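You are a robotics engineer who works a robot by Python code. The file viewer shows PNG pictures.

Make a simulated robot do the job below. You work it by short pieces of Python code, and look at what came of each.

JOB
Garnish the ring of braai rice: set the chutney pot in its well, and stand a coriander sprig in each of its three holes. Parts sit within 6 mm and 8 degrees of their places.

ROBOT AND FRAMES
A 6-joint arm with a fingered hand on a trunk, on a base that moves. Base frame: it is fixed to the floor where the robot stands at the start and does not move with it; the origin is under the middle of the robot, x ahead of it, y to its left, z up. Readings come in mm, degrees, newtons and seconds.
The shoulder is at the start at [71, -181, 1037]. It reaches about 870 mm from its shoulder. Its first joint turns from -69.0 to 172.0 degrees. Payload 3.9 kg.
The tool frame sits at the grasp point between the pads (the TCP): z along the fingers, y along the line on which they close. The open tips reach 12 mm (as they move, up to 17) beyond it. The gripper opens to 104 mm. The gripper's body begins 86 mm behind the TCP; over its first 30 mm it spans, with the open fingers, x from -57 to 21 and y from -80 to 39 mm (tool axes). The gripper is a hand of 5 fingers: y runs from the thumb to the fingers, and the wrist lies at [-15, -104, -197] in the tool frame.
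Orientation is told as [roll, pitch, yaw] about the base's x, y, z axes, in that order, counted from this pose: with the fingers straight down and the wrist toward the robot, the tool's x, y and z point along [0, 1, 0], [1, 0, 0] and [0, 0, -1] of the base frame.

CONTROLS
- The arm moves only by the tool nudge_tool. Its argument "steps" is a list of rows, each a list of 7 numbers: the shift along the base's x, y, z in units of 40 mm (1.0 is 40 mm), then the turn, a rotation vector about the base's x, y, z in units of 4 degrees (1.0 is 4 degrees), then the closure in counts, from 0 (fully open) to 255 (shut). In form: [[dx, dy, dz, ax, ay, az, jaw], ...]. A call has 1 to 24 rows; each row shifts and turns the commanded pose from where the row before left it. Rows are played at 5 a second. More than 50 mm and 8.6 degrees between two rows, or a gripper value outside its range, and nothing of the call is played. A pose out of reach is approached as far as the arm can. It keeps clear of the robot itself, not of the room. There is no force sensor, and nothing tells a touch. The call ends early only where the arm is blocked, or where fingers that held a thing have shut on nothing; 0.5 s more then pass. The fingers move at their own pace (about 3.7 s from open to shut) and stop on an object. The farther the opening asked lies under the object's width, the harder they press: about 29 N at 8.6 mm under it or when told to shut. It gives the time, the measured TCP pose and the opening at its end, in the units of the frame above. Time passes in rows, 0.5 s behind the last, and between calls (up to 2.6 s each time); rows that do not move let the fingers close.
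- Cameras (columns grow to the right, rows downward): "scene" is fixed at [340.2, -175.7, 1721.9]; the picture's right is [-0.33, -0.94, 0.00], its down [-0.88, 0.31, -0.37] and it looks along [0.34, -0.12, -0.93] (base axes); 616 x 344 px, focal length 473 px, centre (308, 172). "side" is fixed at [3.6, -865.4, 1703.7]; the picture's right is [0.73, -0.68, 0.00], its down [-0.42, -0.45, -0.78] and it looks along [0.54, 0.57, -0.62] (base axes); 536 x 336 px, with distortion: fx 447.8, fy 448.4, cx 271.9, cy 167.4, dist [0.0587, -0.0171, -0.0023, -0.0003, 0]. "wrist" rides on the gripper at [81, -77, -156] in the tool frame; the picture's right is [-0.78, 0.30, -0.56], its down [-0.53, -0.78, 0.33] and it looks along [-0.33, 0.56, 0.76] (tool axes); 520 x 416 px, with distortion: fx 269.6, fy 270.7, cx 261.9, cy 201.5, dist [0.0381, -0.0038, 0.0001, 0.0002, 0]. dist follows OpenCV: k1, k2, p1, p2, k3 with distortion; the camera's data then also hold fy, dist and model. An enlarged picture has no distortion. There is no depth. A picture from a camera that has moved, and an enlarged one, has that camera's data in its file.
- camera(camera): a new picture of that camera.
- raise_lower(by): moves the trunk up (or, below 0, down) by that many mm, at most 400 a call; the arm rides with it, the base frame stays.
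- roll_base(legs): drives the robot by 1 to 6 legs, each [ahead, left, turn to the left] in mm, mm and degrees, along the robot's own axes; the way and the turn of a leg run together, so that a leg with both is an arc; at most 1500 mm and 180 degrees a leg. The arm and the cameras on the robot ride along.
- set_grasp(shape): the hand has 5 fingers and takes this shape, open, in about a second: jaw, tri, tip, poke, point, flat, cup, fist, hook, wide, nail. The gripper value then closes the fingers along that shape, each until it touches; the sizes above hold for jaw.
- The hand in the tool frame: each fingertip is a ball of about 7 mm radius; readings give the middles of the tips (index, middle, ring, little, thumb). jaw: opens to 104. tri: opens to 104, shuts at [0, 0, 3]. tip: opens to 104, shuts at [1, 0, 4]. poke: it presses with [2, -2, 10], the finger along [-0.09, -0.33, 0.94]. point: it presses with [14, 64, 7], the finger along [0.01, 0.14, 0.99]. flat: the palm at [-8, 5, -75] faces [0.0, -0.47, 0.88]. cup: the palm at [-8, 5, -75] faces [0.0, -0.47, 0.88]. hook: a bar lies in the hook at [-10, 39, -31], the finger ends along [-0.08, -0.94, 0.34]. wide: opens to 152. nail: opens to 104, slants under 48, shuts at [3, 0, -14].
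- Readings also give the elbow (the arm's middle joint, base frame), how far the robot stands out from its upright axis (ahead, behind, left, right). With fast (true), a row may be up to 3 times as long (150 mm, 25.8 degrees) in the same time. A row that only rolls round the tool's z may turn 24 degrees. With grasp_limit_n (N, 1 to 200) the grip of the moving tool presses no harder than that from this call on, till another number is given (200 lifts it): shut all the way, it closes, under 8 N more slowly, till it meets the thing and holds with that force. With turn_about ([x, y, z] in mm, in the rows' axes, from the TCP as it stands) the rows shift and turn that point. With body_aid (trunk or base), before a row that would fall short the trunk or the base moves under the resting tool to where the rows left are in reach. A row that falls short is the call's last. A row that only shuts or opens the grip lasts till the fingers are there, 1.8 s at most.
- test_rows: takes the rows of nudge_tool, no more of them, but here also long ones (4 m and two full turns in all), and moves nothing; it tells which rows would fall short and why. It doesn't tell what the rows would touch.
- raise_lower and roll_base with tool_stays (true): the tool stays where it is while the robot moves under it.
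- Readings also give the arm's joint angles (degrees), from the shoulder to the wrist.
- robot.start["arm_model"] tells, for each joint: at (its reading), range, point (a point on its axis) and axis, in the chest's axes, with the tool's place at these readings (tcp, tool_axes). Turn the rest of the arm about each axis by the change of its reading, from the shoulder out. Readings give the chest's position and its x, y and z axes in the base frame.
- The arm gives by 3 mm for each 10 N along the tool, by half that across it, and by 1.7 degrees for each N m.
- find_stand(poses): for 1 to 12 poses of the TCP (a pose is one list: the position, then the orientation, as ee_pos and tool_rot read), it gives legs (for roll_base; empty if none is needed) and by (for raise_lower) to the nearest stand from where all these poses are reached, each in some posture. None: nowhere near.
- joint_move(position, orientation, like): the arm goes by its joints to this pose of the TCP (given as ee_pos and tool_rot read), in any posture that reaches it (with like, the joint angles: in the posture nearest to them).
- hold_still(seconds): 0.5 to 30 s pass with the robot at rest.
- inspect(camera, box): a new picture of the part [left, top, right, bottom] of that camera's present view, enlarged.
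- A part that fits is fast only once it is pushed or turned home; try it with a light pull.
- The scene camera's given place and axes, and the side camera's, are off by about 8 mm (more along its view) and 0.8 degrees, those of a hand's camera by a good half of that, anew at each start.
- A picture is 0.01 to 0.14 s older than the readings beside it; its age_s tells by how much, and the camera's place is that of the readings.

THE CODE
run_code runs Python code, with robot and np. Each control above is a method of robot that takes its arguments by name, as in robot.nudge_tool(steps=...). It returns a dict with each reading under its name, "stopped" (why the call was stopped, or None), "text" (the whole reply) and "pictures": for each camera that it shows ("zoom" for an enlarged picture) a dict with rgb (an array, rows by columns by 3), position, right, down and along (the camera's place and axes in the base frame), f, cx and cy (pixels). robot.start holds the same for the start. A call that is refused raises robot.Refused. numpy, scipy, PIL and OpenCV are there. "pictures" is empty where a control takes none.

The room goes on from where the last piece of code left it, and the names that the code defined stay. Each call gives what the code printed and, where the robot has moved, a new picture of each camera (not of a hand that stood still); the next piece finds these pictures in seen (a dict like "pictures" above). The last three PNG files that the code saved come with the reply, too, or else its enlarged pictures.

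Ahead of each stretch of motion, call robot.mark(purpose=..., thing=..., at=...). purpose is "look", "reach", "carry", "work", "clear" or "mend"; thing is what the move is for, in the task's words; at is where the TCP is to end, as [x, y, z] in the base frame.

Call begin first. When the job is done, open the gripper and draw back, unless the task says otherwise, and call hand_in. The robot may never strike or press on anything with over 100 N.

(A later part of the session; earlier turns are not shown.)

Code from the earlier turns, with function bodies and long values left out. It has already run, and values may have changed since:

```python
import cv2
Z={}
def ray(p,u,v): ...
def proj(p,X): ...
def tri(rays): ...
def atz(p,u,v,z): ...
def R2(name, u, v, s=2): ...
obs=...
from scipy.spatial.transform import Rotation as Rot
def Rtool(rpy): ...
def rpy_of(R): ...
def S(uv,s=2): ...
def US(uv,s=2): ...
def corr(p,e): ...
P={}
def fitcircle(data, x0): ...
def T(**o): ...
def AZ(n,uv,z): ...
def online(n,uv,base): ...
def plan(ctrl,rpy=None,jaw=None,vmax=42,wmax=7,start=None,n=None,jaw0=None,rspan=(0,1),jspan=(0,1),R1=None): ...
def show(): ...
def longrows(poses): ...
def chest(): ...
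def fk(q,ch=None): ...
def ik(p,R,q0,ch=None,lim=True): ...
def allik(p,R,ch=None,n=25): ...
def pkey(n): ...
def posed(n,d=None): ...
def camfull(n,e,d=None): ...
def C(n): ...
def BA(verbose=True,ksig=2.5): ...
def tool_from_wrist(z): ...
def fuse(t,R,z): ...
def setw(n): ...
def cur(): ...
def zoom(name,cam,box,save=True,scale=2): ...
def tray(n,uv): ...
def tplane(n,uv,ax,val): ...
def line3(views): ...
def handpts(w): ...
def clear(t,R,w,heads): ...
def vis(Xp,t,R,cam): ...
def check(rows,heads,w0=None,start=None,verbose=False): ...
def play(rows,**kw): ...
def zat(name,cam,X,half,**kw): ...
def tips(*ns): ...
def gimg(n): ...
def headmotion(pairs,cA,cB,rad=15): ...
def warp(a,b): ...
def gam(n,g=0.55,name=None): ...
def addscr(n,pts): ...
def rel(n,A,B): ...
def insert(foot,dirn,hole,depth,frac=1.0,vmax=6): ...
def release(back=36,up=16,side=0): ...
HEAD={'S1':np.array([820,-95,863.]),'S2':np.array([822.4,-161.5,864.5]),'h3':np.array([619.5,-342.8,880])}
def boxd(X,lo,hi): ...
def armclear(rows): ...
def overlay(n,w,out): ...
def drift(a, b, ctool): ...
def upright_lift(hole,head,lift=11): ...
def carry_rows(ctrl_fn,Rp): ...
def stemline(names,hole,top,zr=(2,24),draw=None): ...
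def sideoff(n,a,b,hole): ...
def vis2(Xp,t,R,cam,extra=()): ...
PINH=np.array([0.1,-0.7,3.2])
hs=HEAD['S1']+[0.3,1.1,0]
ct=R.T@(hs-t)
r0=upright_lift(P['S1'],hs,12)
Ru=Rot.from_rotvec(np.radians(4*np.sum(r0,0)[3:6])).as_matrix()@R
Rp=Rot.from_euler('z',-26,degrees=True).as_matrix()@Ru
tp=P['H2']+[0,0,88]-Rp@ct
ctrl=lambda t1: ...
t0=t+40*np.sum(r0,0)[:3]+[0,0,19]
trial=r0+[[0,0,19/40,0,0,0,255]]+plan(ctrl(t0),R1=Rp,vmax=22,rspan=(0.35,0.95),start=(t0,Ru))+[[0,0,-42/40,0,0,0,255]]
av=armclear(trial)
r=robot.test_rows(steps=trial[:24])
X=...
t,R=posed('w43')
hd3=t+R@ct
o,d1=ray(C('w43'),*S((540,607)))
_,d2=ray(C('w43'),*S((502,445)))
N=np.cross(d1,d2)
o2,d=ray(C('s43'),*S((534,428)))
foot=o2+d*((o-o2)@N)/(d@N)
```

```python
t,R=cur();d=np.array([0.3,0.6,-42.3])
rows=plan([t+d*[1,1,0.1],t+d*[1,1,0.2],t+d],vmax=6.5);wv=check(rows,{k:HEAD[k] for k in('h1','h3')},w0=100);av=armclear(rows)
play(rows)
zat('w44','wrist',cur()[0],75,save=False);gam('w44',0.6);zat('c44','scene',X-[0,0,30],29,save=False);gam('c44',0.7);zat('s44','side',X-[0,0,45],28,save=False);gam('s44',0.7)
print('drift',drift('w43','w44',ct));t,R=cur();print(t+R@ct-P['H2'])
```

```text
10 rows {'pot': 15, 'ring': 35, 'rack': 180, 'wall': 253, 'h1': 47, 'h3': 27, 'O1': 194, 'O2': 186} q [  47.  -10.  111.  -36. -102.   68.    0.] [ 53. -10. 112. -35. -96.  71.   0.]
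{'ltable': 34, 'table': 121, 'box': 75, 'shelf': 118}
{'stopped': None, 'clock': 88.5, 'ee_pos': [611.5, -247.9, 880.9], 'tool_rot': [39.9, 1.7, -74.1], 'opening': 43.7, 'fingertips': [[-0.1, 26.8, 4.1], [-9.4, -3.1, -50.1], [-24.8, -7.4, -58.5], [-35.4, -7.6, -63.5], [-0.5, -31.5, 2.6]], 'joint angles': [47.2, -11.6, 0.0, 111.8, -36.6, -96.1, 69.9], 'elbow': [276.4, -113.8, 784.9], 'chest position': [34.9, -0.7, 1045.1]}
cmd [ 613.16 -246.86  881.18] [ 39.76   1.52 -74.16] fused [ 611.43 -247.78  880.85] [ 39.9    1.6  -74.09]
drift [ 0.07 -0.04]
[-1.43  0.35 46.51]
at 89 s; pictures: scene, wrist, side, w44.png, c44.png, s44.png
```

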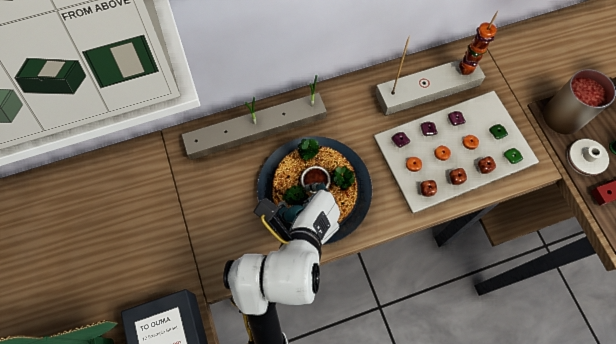

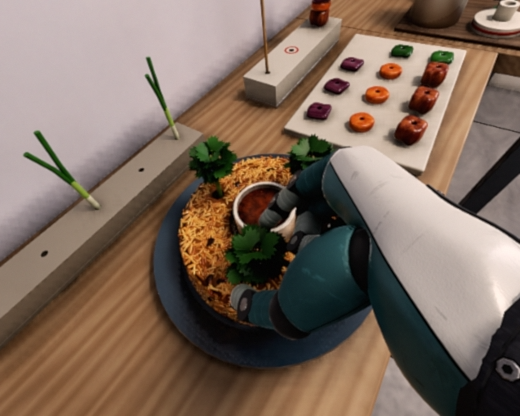

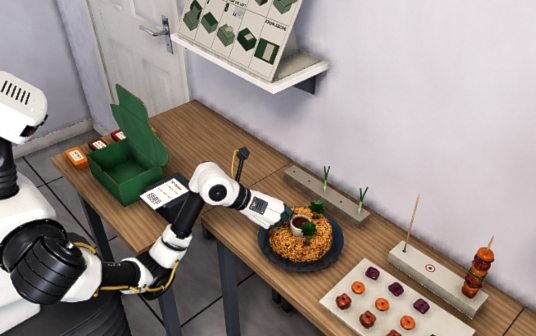

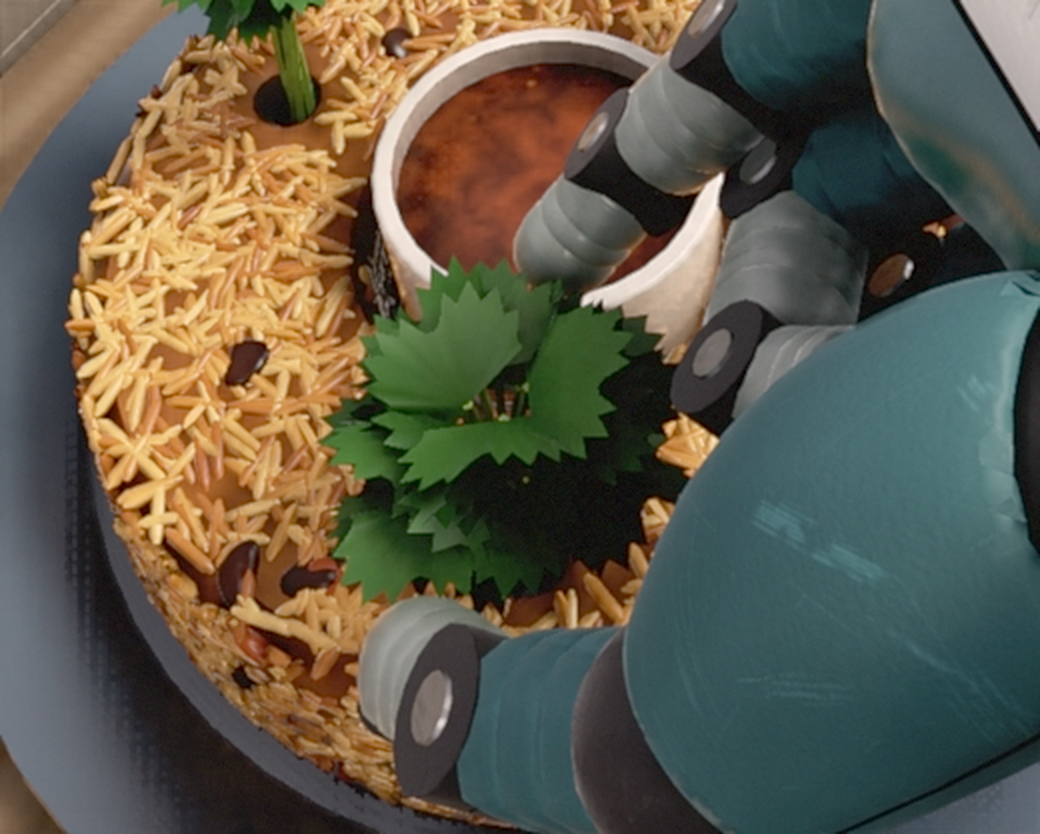

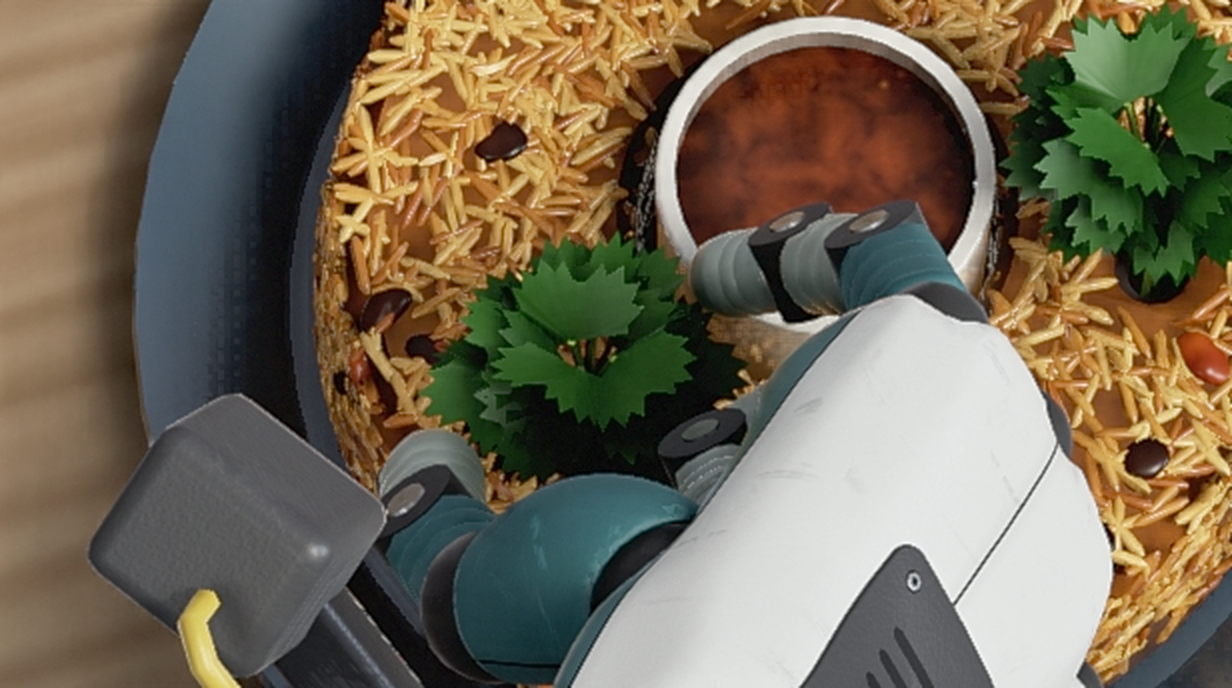

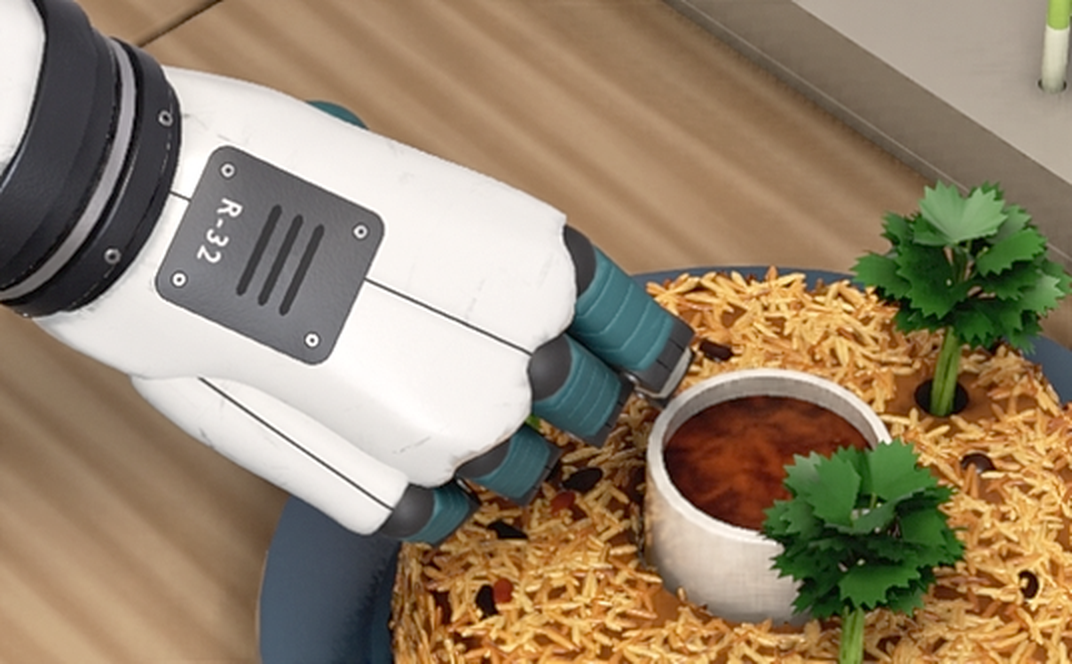

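```python
t,R=cur();a=np.cross([0,0,1.],R[:,1]);a/=np.linalg.norm(a);HEAD['h2']=P['H2']+[0,0,46];HEAD.pop('S1',None)
t1=t+[0.8,-0.2,-1.2];end=np.array([535,-290,965.])
rows=[[0.8/40,-0.2/40,-1.2/40,0,0,0,255],[0,0,0,0,0,0,112]]+plan([t1-a*32+[0,0,25],end],R1=Rtool([52,0,-74]),jaw0=112,jaw=0,vmax=18,start=(t1,R),rspan=(0.15,1))
wv=check(rows[2:],HEAD,w0=58);av=armclear(rows);r=robot.test_rows(steps=rows);print(r['text'])
if 'would fall short' not in r['text'] and min(wv.values())>=4 and min(av.values())>10:
    robot.mark(purpose='clear',thing='coriander sprig',at=[float(x) for x in end])
    play(rows)
    zat('w45','wrist',[644,-295,855],95,save=False);gam('w45',0.75);zat('c45','scene',[644,-295,860],42,save=False);gam('c45',0.75);zat('s45','side',[644,-295,860],33,save=False);gam('s45',0.75)
```

```text
10 rows {'pot': 17, 'ring': 37, 'rack': 183, 'wall': 262, 'h3': 25, 'h1': 51, 'h2': 10, 'O1': 199, 'O2': 200} q [  47.  -10.  112.  -35. -109.   68.    0.] [ 48.   0. 134. -25. -97.  71.   0.]
{'ltable': 34, 'table': 123, 'box': 82, 'shelf': 136}
every row is in reach
fingertips at the last pose, as now bent (base frame): [[547.0, -315.0, 963.0], [492.0, -299.0, 989.0], [476.0, -300.0, 981.0], [464.0, -302.0, 976.0], [530.0, -259.0, 963.0]]
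{'stopped': None, 'clock': 92.0, 'ee_pos': [535.5, -290.8, 965.1], 'tool_rot': [51.8, -0.1, -74.0], 'opening': 100.2, 'fingertips': [[0.0, 56.9, 3.1], [-9.0, -4.2, -47.6], [-25.7, -6.7, -56.2], [-35.7, -7.8, -62.4], [-0.7, -60.0, 2.0]], 'joint angles': [48.2, -1.9, 0.0, 133.9, -27.3, -108.6, 68.9], 'elbow': [284.6, -169.7, 785.0], 'chest position': [36.6, -2.5, 1044.8]}
cmd [ 536.73 -289.07  965.33] [ 51.86  -0.07 -74.09] fused [ 536.06 -289.99  965.41] [ 51.78  -0.13 -74.01]
at 92 s; pictures: scene, wrist, side, w45.png, c45.png, s45.png
```

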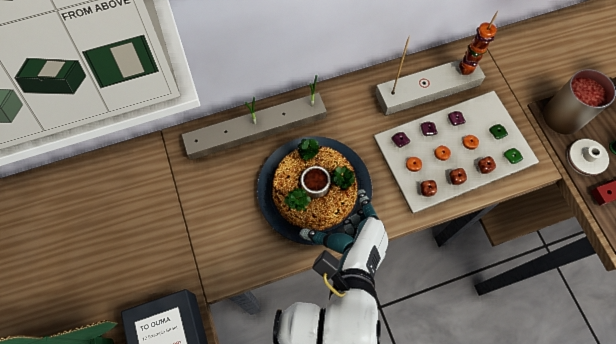

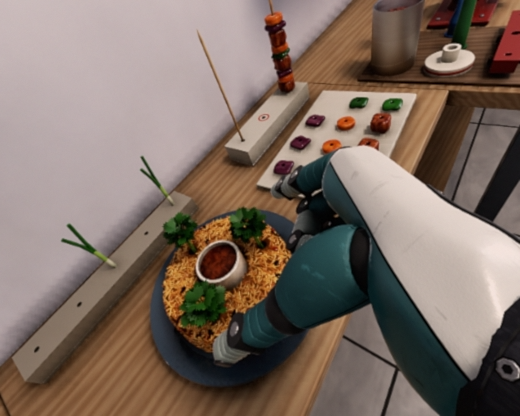

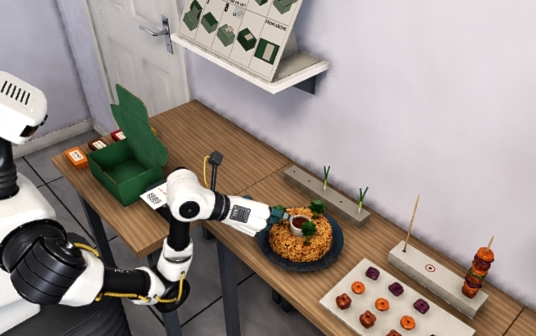

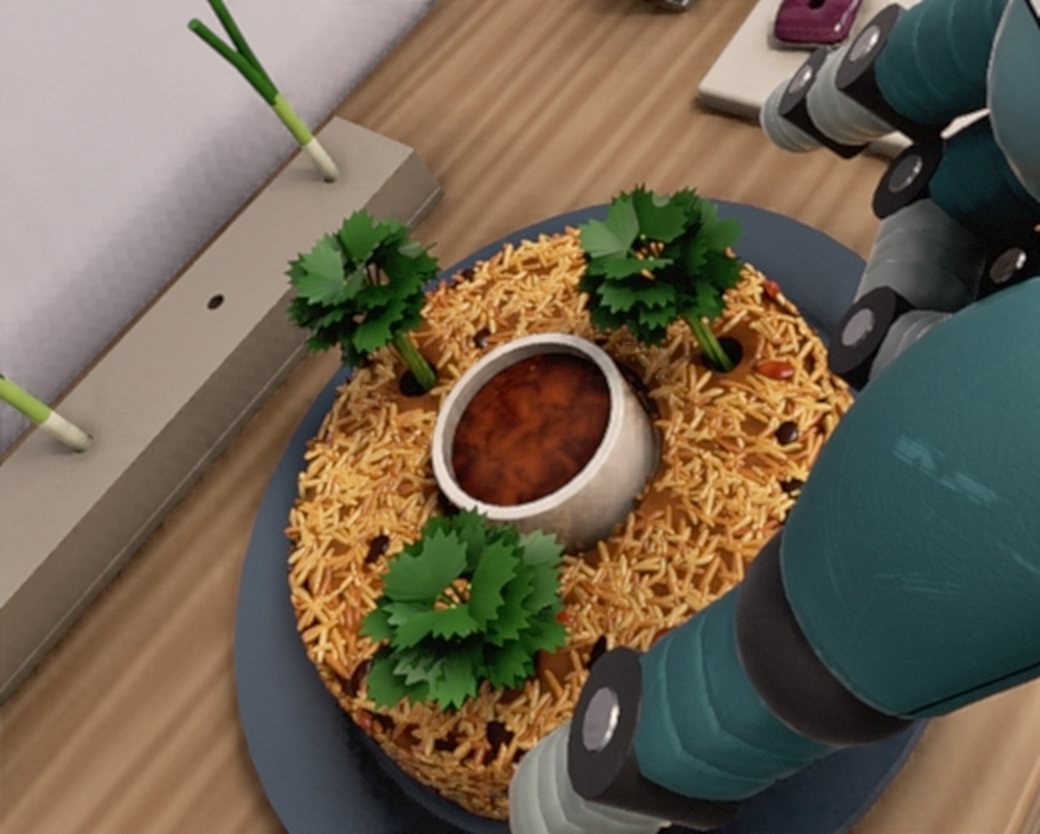

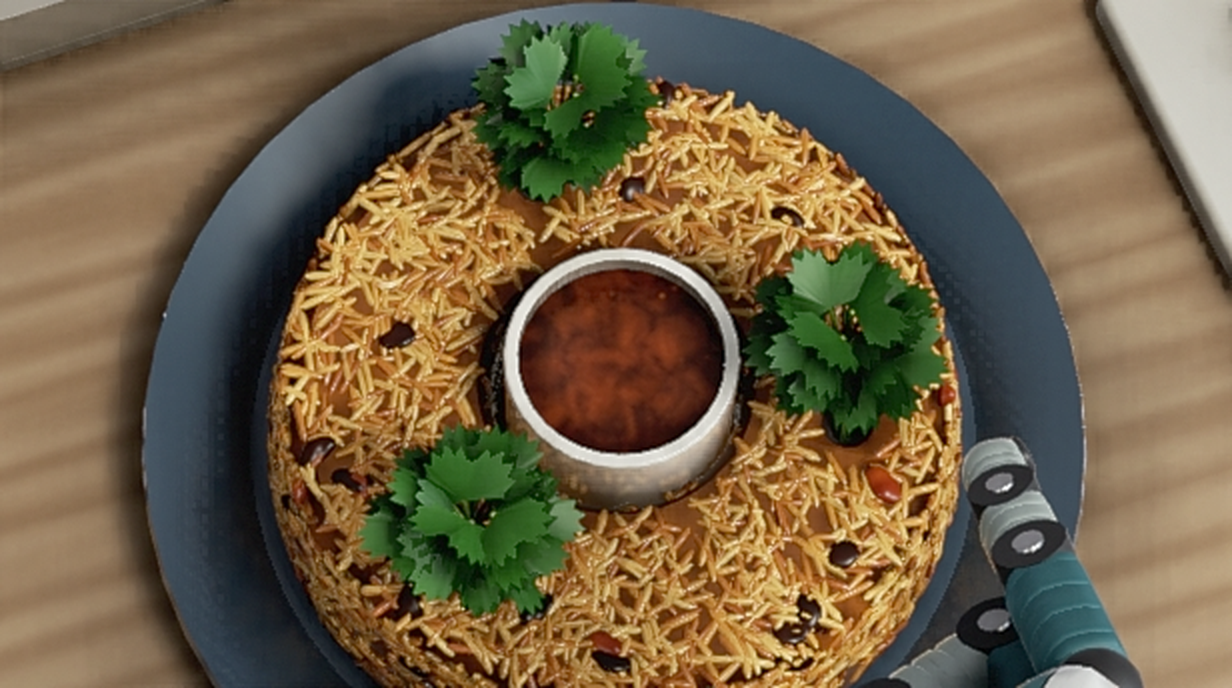

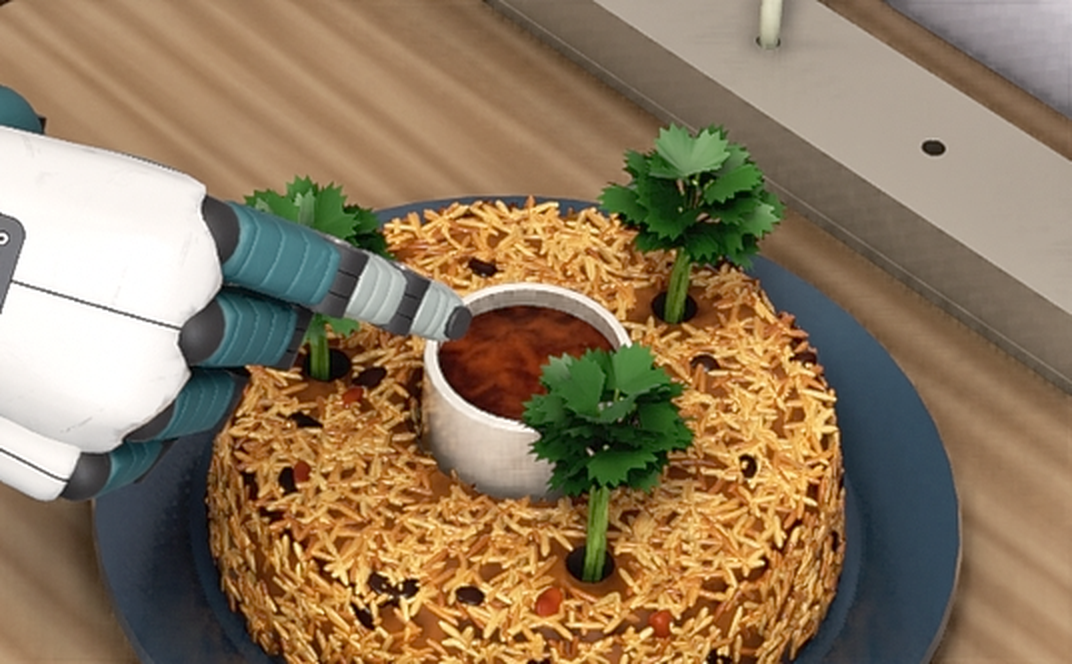

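```python
obs['S3']['w45']=(215,302);obs['rk3']['w45']=(335,116);obs['rk2']['w45']=(414,148);BA(False)
Wc=(P['H1']+P['H2']+P['H3'])/3
print('pot',fitcircle([('c45',[(502,360),(741,355),(622,248),(620,467),(538,281),(706,281),(538,436),(705,435)]),('s45',[(424,355),(528,283),(455,305),(602,305),(455,408)]),('w45',[(432,445),(556,333),(626,405),(507,520)])],[644,-296,854,28]),Wc)
for k,o in {'H1':dict(w45=(363,288),c45=(564,108),s45=(691,199)),'H2':dict(w45=(466,610),c45=(474,521)),'H3':dict(w45=(659,264),c45=(848,338),s45=(608,421))}.items():
    h=T(**o);print(k,h[0]-P[k],np.round(h[1],1))
Xs=P['H2']+[0,0,25]
zat('w46','wrist',Xs,36,save=False);gam('w46',0.6);zat('c46','scene',X-[0,0,30],29,save=False);gam('c46',0.7);zat('s46','side',Xs,14,save=False);gam('s46',0.6)
t,R=posed('w44');c0=t+R@ct;m=headmotion([('c44','c46'),('w44','w46')],c0,P['H2']+[-4,0,46]);print(m,c0+m[0][:3]-P['H2'])
```

```text
pot (array([ 642.01, -296.24,  853.29,   28.15]), np.float64(0.46924533655784373)) [ 643.44 -295.77  832.75]
H1 [-3.36 -5.25 46.38] [0.3 0.3 0.2]
H2 [-7.73 -1.11 44.07] [0. 0.]
H3 [ 4.66  1.81 47.18] [0.6 0.  0.6]
(array([-8.97, -1.37,  3.23, -0.73, -0.91, -1.75]), np.float64(0.16792685296765658), [9, 3]) [-10.38  -1.02  49.69]
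at 92 s; pictures: w46.png, c46.png, s46.png
```

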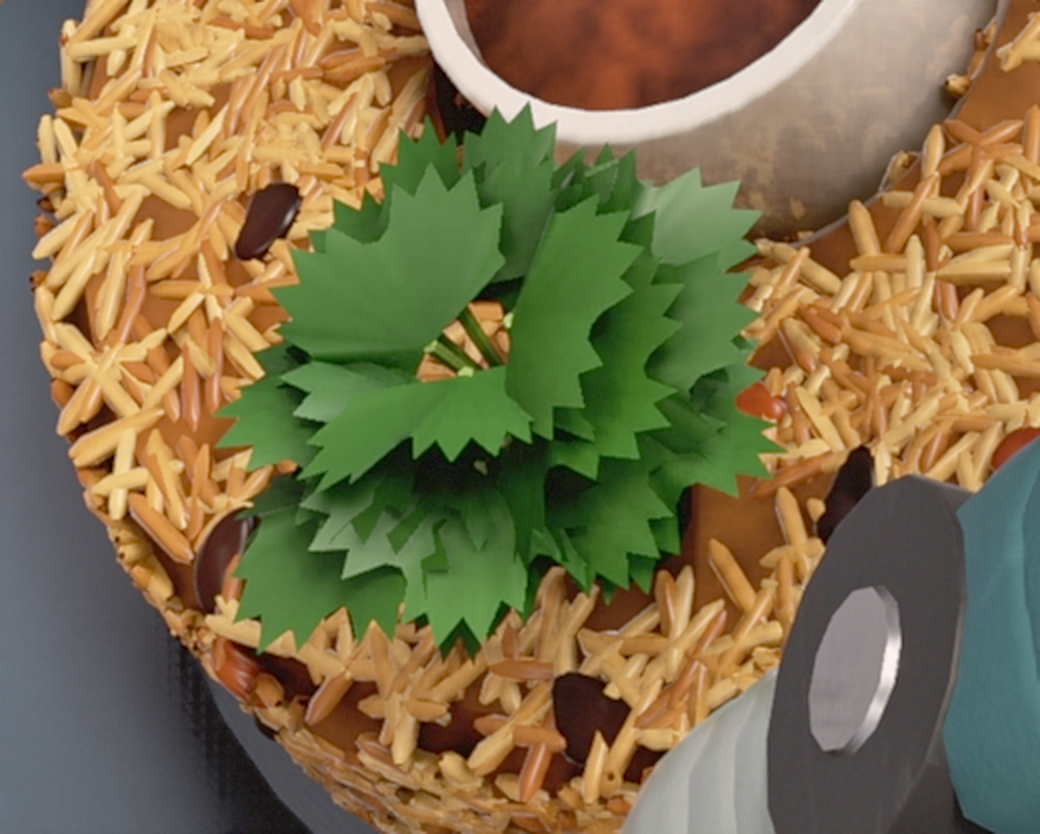

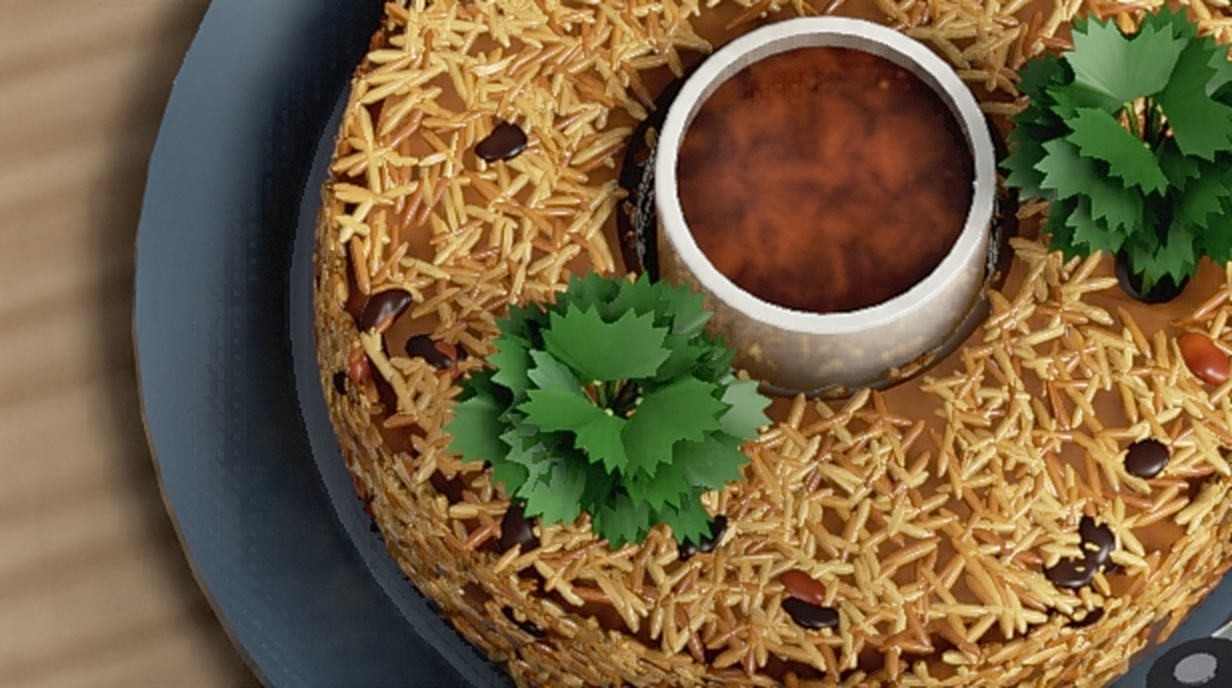

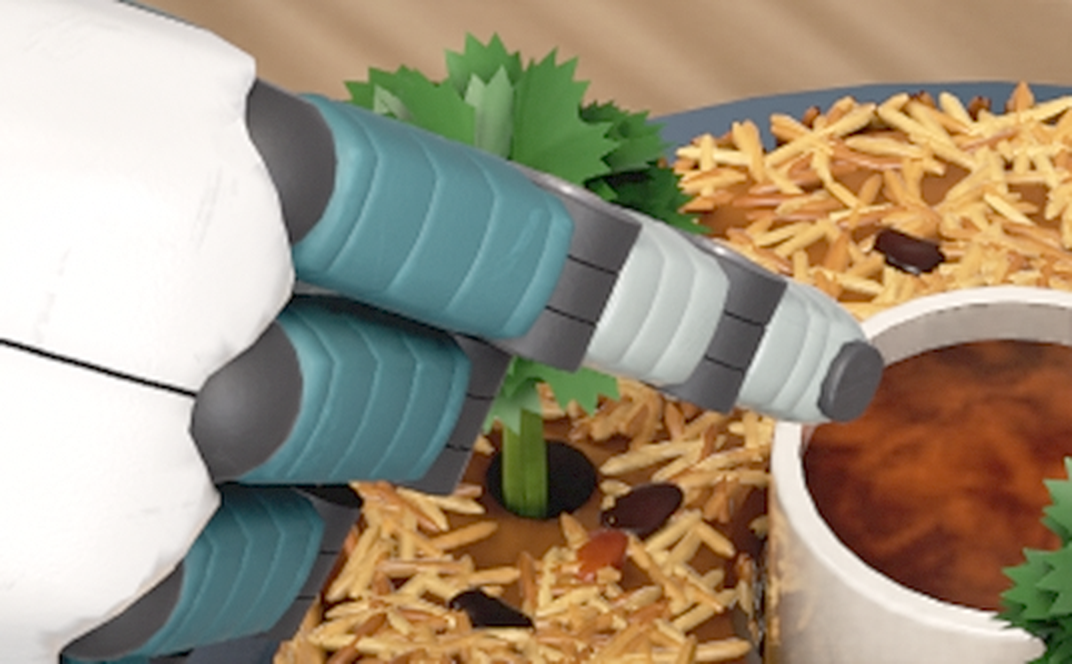

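```python
z0=P['H2'][2]
for a_,b_,h in [((563,344),(590,388),52),((581,366),(609,412),53),((609,351),(637,398),51),((421,391),(446,428),42),((746,362),(772,401),42),((567,238),(591,272),42),((601,429),(623,475),58)]:
    print(AZ('c46',b_,z0+h-1)-AZ('c44',a_,z0+h))
print('held centre',AZ('c44',(583,372),z0+46.5)-P['H2'],'now',AZ('c46',(609,410),z0+45.5)-P['H2'],T(c46=(609,410),w46=(498,385))[0]-P['H2'])
print('side',sideoff('s46',(526,505),(524,432),P['H2']),US(proj(C('s46'),P['H2'])))
zat('s47','side',P['H1']+[0,0,15],14,save=False);zat('c47','scene',[690,-303,850],29,save=False);zat('s48','side',[611,-344,882],28,save=False)
def still(a,b,Xw):
    c=C(a);u=proj(c,Xw)[0];s=c['f']/((Xw-c['position'])@c['along']);g=lambda im:((im[...,1]/255.)**0.6*255).astype('uint8')
    A,B=g(Z[a]['rgb']),g(warp(a,b));m=np.zeros_like(A);cv2.circle(m,(int(u[0]),int(u[1])),int(15*s),1,-1)
    p=cv2.goodFeaturesToTrack(A,60,0.01,4,mask=m);q,_,_=cv2.calcOpticalFlowPyrLK(A,B,p,None);return np.median((q-p)[:,0],0)/s
print(still('s37','s47',HEAD['h1']),still('c37','c47',HEAD['h1']),still('s18','s48',HEAD['h3']))
```

```text
[-7.97 -1.71 -1.  ]
[-8.3  -1.74 -1.  ]
[-8.49 -1.69 -1.  ]
[-6.83 -1.84 -1.  ]
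[-7.2  -1.81 -1.  ]
[-6.4  -1.83 -1.  ]
[-7.88 -0.85 -1.  ]
held centre [-0.98  1.34 46.5 ] now [-7.99 -0.56 45.5 ] [-7.24 -0.78 43.15]
side ([-0.61, -1.6, -3.03], array([ 0.73, -0.68,  0.03])) [[539.1 477.7]]
[0.   0.01] [ 0.03 -0.01] [ 0.05 -0.08]
at 92 s; pictures: 262_zoom.png, 263_zoom.png, 264_zoom.png
```

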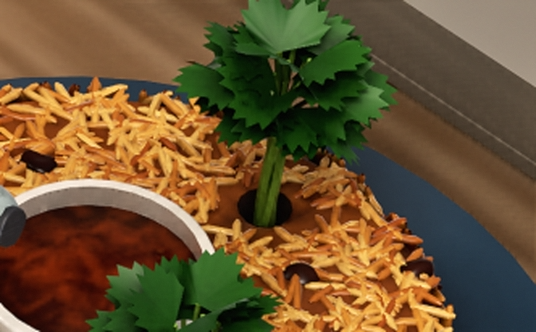

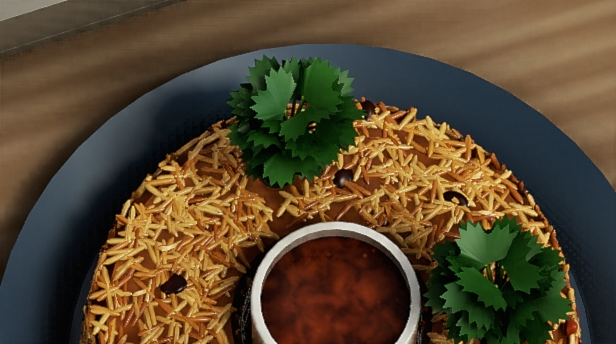

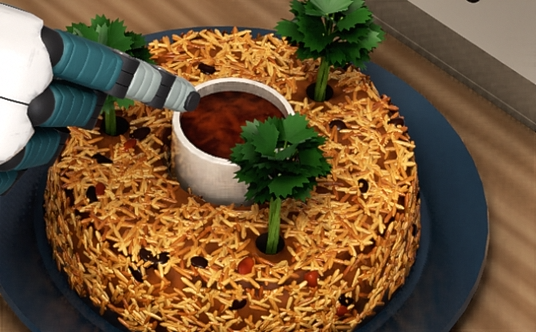

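```python
h2p=P['H2']+[-7.7,-0.8,45.6];HEAD['h2']=h2p
Rg=Rtool([45,0,-74]);G=h2p-Rg@np.array([0.3,-1.2,3.2]);t,R=cur();a=np.cross([0,0,1.],Rg[:,1])
rows=plan([G-a*32+[0,0,28],G],R1=Rg,jaw=120,vmax=15,rspan=(0,0.8),jspan=(0,0.7))
wv=check(rows,HEAD);av=armclear(rows);r=robot.test_rows(steps=rows);print(r['text'])
if 'would fall short' not in r['text'] and min(wv.values())>=4 and min(av.values())>10:
    robot.mark(purpose='mend',thing='coriander sprig',at=[float(x) for x in G])
    play(rows)
    zat('w49','wrist',cur()[0],75,save=False);gam('w49',0.6);zat('c49','scene',X-[0,0,30],29,save=False);gam('c49',0.7)
    t,R=cur();print(R.T@(h2p-t),US(proj(C('w49'),h2p)),still('c46','c49',h2p))
```

```text
11 rows {'pot': 16, 'ring': 36, 'rack': 186, 'wall': 265, 'h3': 26, 'h1': 56, 'h2': 7, 'O1': 202, 'O2': 204} q [  43.  -12.  116.  -36. -108.   68.    0.] [ 48.  -1. 134. -26. -91.  72.   0.]
{'ltable': 33, 'table': 132, 'box': 88, 'shelf': 159}
every row is in reach
fingertips at the last pose, as now bent (base frame): [[623.0, -303.0, 878.0], [566.0, -256.0, 907.0], [549.0, -258.0, 902.0], [537.0, -260.0, 898.0], [590.0, -191.0, 878.0]]
{'stopped': None, 'clock': 94.5, 'ee_pos': [604.6, -249.1, 878.6], 'tool_rot': [44.9, 0.1, -73.7], 'opening': 54.8, 'fingertips': [[-0.2, 34.0, 3.7], [-9.0, -4.2, -47.6], [-25.6, -7.2, -54.5], [-35.7, -7.8, -62.4], [0.1, -35.3, 2.9]], 'joint angles': [42.9, -12.2, 0.0, 116.1, -36.0, -90.9, 71.2], 'elbow': [258.2, -110.6, 769.4], 'chest position': [36.4, -1.1, 1046.2]}
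cmd [ 606.   -248.03  880.28] [ 45.08   0.05 -74.09] fused [ 604.68 -248.79  879.06] [ 44.91   0.09 -73.77]
[ 1.65 -0.86  2.71] [[496.07 425.35]] [0.06 0.03]
at 95 s; pictures: scene, wrist, side, w49.png, c49.png
```

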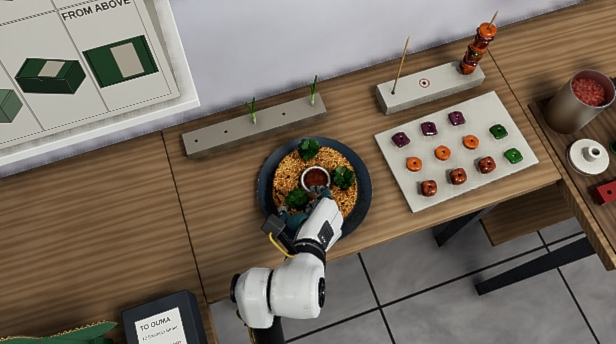

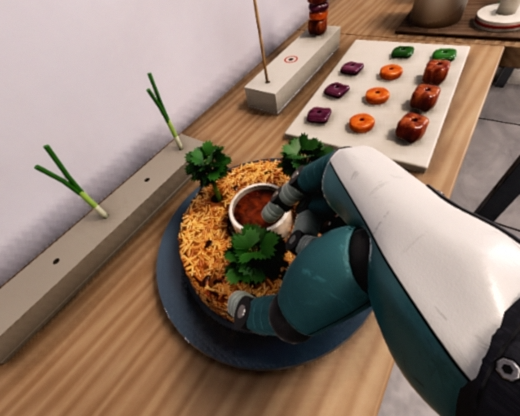

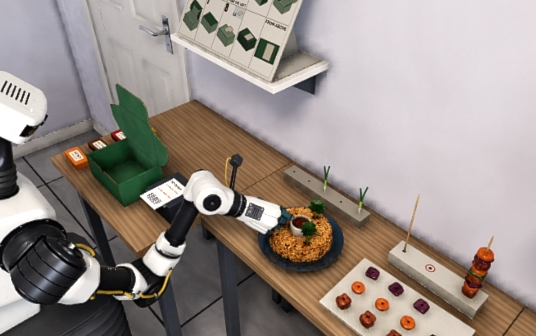

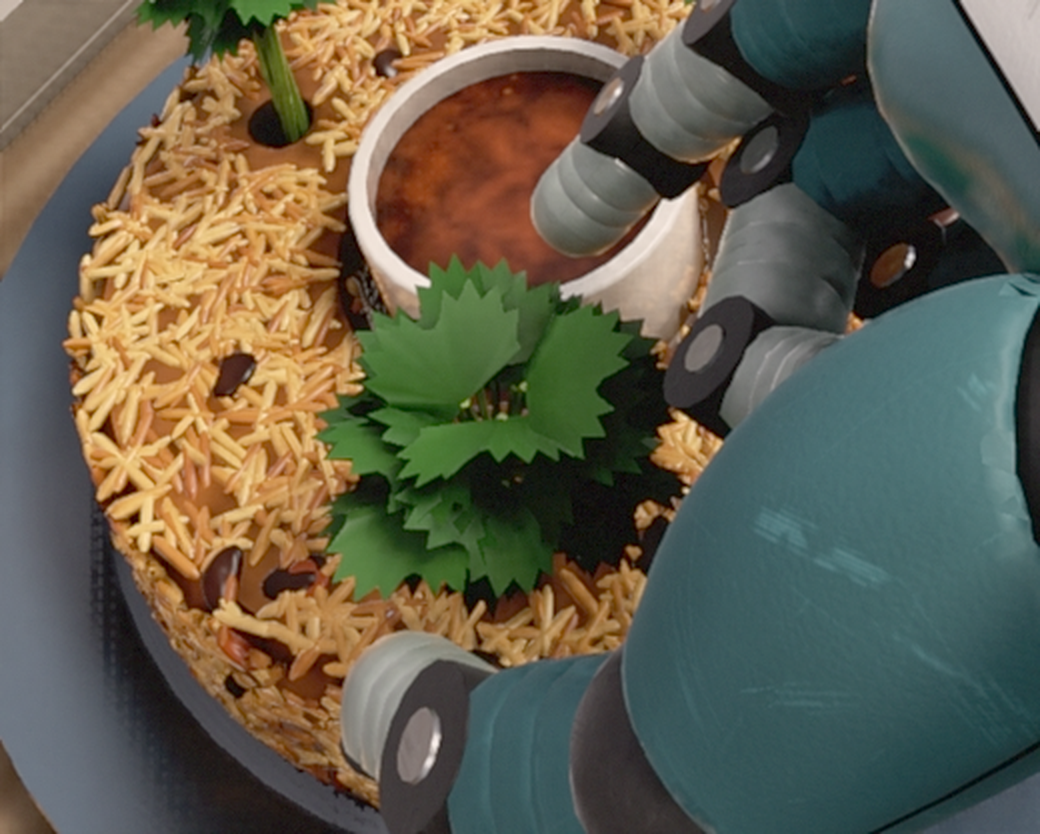

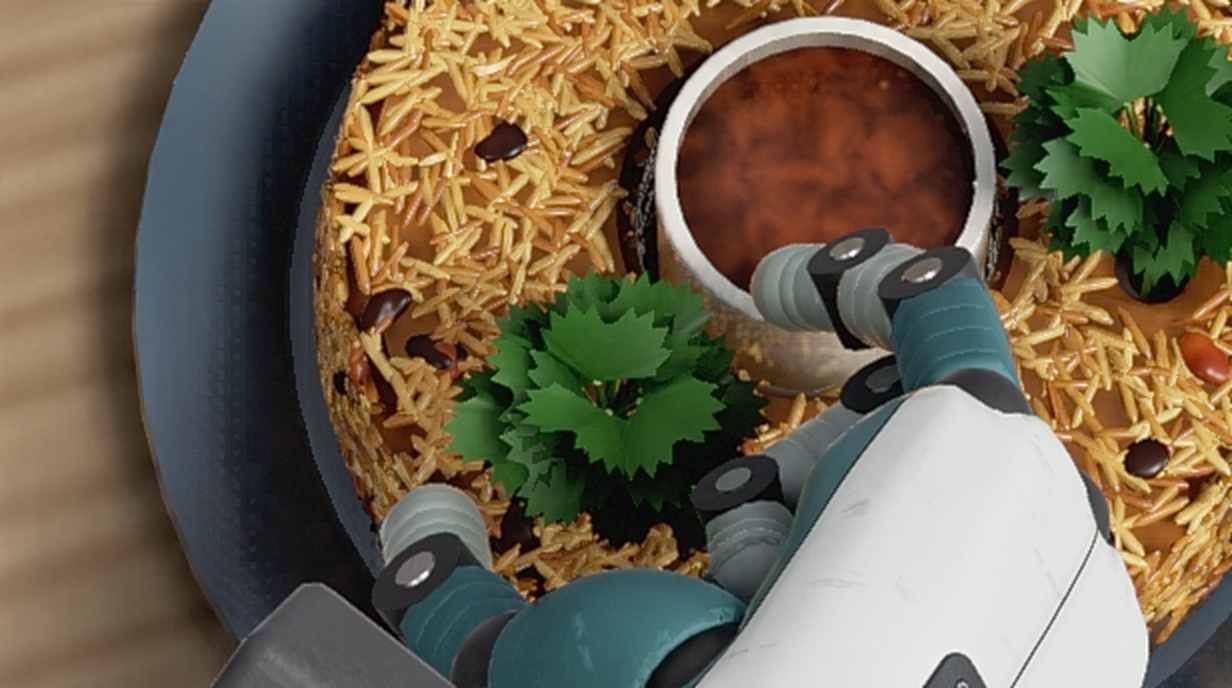

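```python
t,R=cur();piv=P['H2']+[-1.2,-0.1,-7.4];Q=Rot.from_rotvec(np.radians(4.5)*np.array([-0.1,0.995,0]))
rows=[[0,0,0,0,0,0,255]]*2+plan([piv+Q.apply(t-piv)],R1=Q.as_matrix()@R,n=4,jaw0=255,jaw=255)
play(rows,grasp_limit_n=1.5)
zat('w50','wrist',cur()[0],75,save=False);gam('w50',0.6);zat('c50','scene',X-[0,0,30],29,save=False);gam('c50',0.7);zat('s50','side',Xs,14,save=False);gam('s50',0.6)
def hmove(a,b,Xw):
    c=C(a);s=c['f']/((Xw-c['position'])@c['along']);u=proj(c,Xw)[0]+still(a,b,Xw)*s;return atz(c,*u,Xw[2])-Xw
print(drift('w49','w50',ct),hmove('c49','c50',h2p+[0,0,8]))
```

```text
{'stopped': None, 'clock': 96.8, 'ee_pos': [608.0, -249.1, 879.2], 'tool_rot': [40.7, 1.0, -73.9], 'opening': 40.8, 'fingertips': [[-0.2, 27.7, 4.3], [-8.8, -4.5, -50.5], [-25.0, -5.5, -57.8], [-36.3, -7.8, -64.2], [0.5, -29.8, 3.7]], 'joint angles': [46.2, -11.8, 0.0, 113.0, -36.7, -95.1, 69.6], 'elbow': [271.1, -111.4, 780.6], 'chest position': [36.3, -1.1, 1046.3]}
cmd [ 610.23 -247.61  880.85] [ 40.65   0.85 -74.12] fused [ 608.66 -248.12  879.75] [ 40.66   0.93 -73.91]
[-0.64 -0.65] [5.9  0.77 0.  ]
at 97 s; pictures: scene, wrist, side, w50.png, c50.png, s50.png
```

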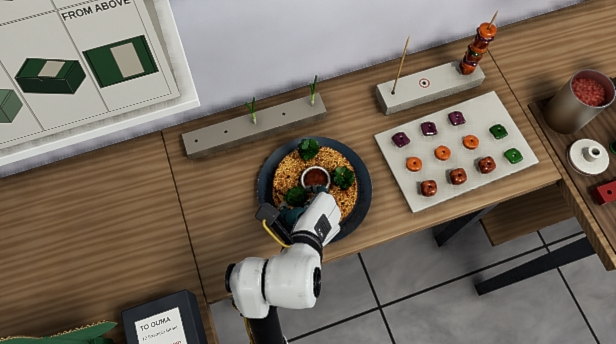

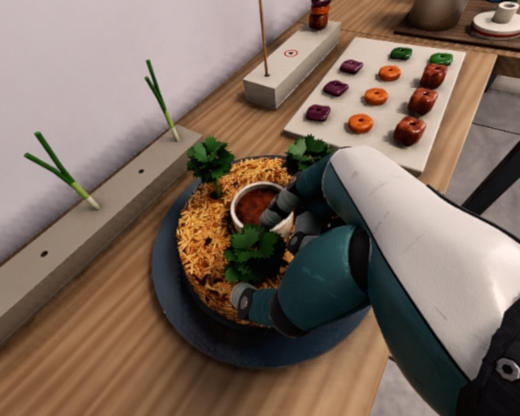

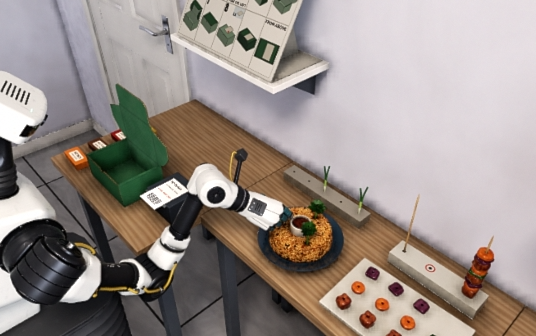

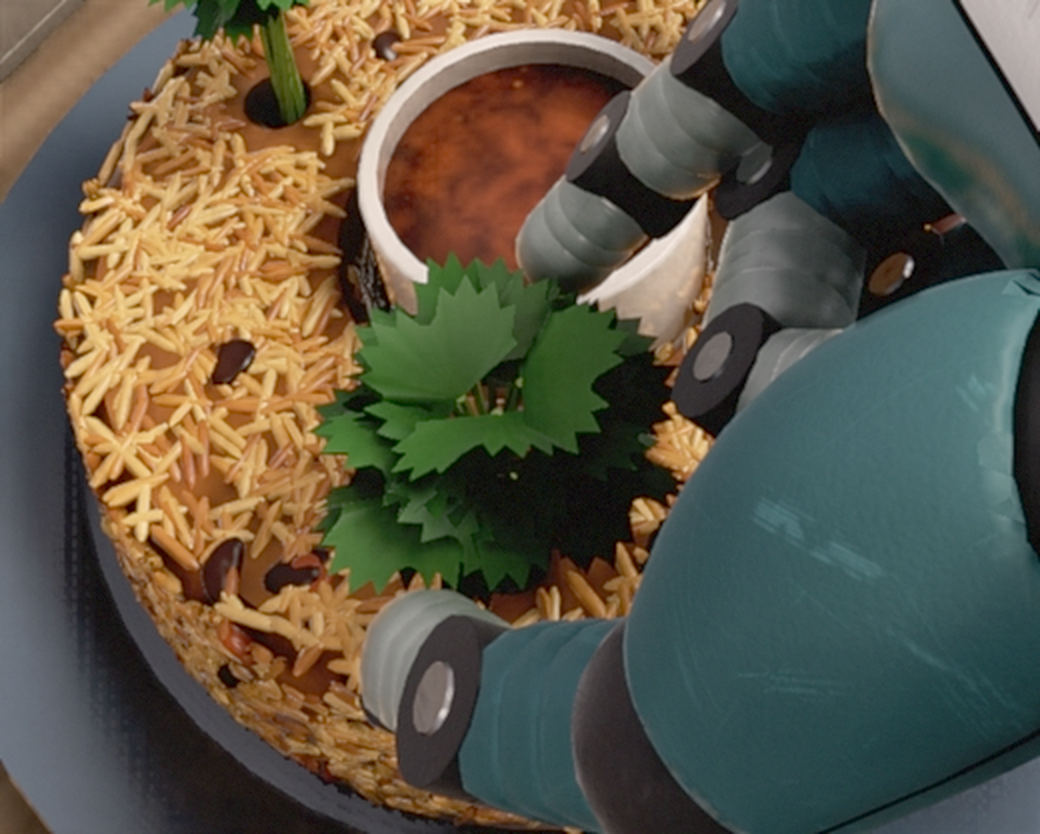

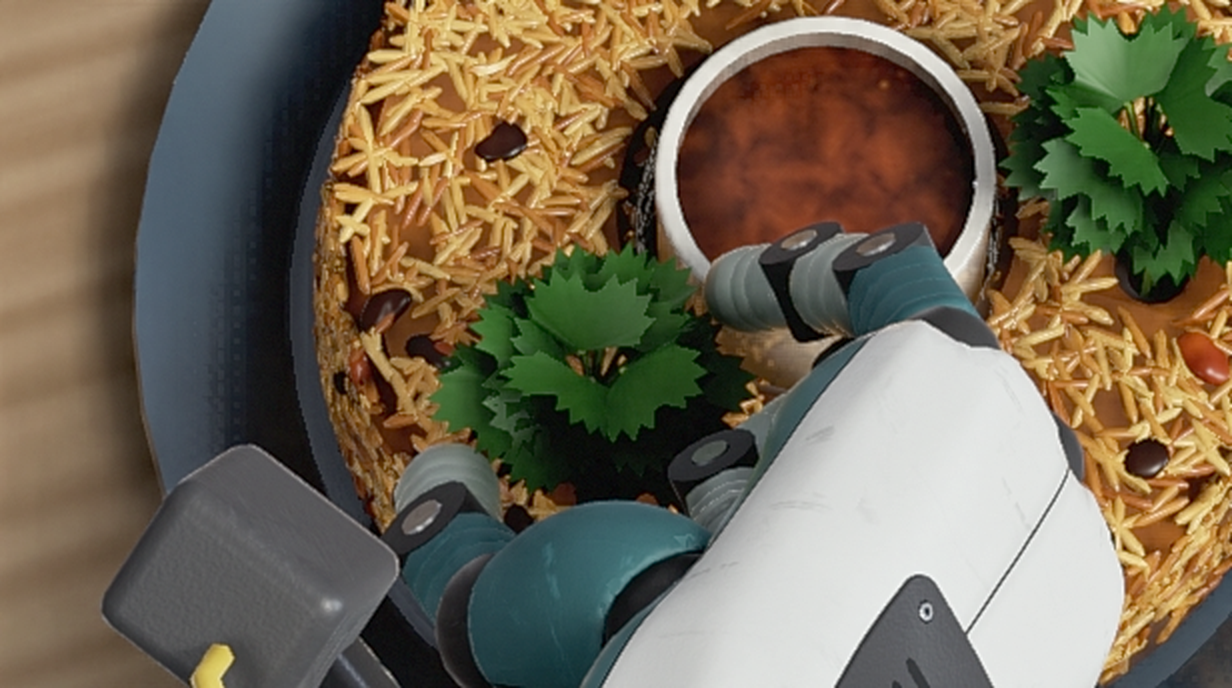

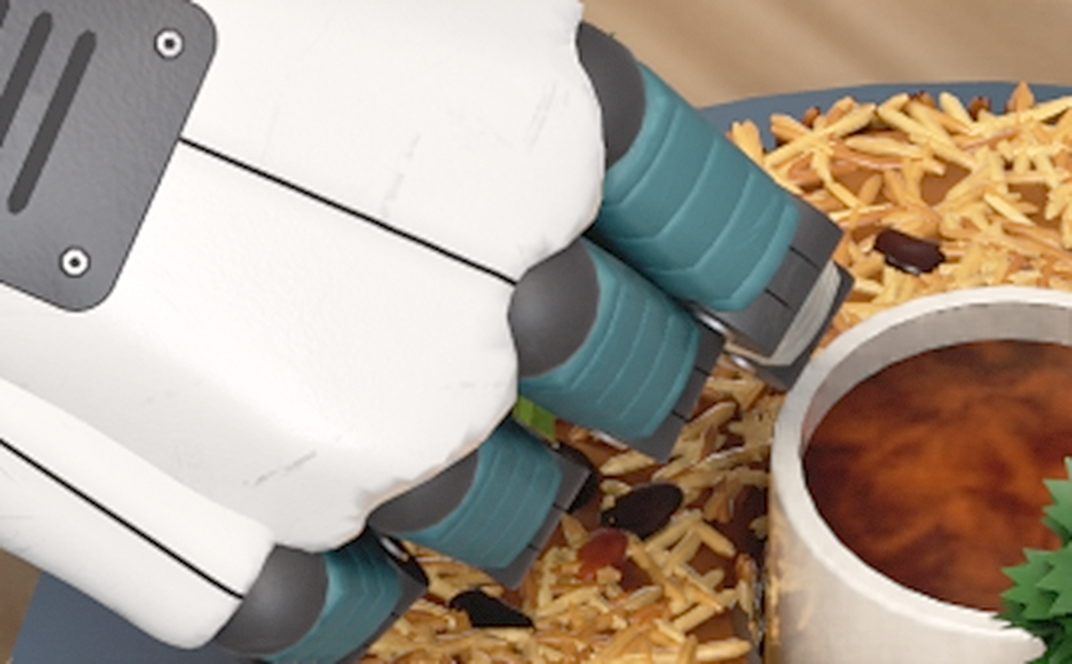

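```python
robot.mark(purpose='clear',thing='coriander sprig',at=[520,-300,985])
play([[-0.7/40,-0.1/40,-0.4/40,0,0,0,255],[0,0,0,0,0,0,112]])
zat('c51','scene',X-[0,0,30],29,save=False);gam('c51',0.7);zat('w51','wrist',cur()[0],75,save=False);gam('w51',0.6)
mv=hmove('c49','c51',h2p+[0,0,8]);off=np.array([-8.2,-0.9])+mv[:2]*0.88;print(mv,off,np.linalg.norm(off))
```

```text
{'stopped': None, 'clock': 98.3, 'ee_pos': [608.9, -249.3, 880.2], 'tool_rot': [40.7, 1.0, -73.9], 'opening': 61.4, 'fingertips': [[0.5, 35.6, 3.4], [-8.8, -4.6, -47.0], [-25.5, -6.9, -55.6], [-36.8, -7.3, -63.2], [-0.2, -38.2, 3.6]], 'joint angles': [46.1, -11.8, 0.0, 113.2, -36.7, -95.2, 69.5], 'elbow': [271.1, -111.4, 780.6], 'chest position': [36.4, -1.2, 1046.2]}
cmd [ 609.53 -247.71  880.45] [ 40.65   0.85 -74.12] fused [ 608.47 -248.48  880.54] [ 40.66   0.94 -73.88]
[ 0.82 -1.33  0.  ] [-7.47 -2.07] 7.755336193884178
at 98 s; pictures: scene, wrist, side, c51.png, w51.png
```

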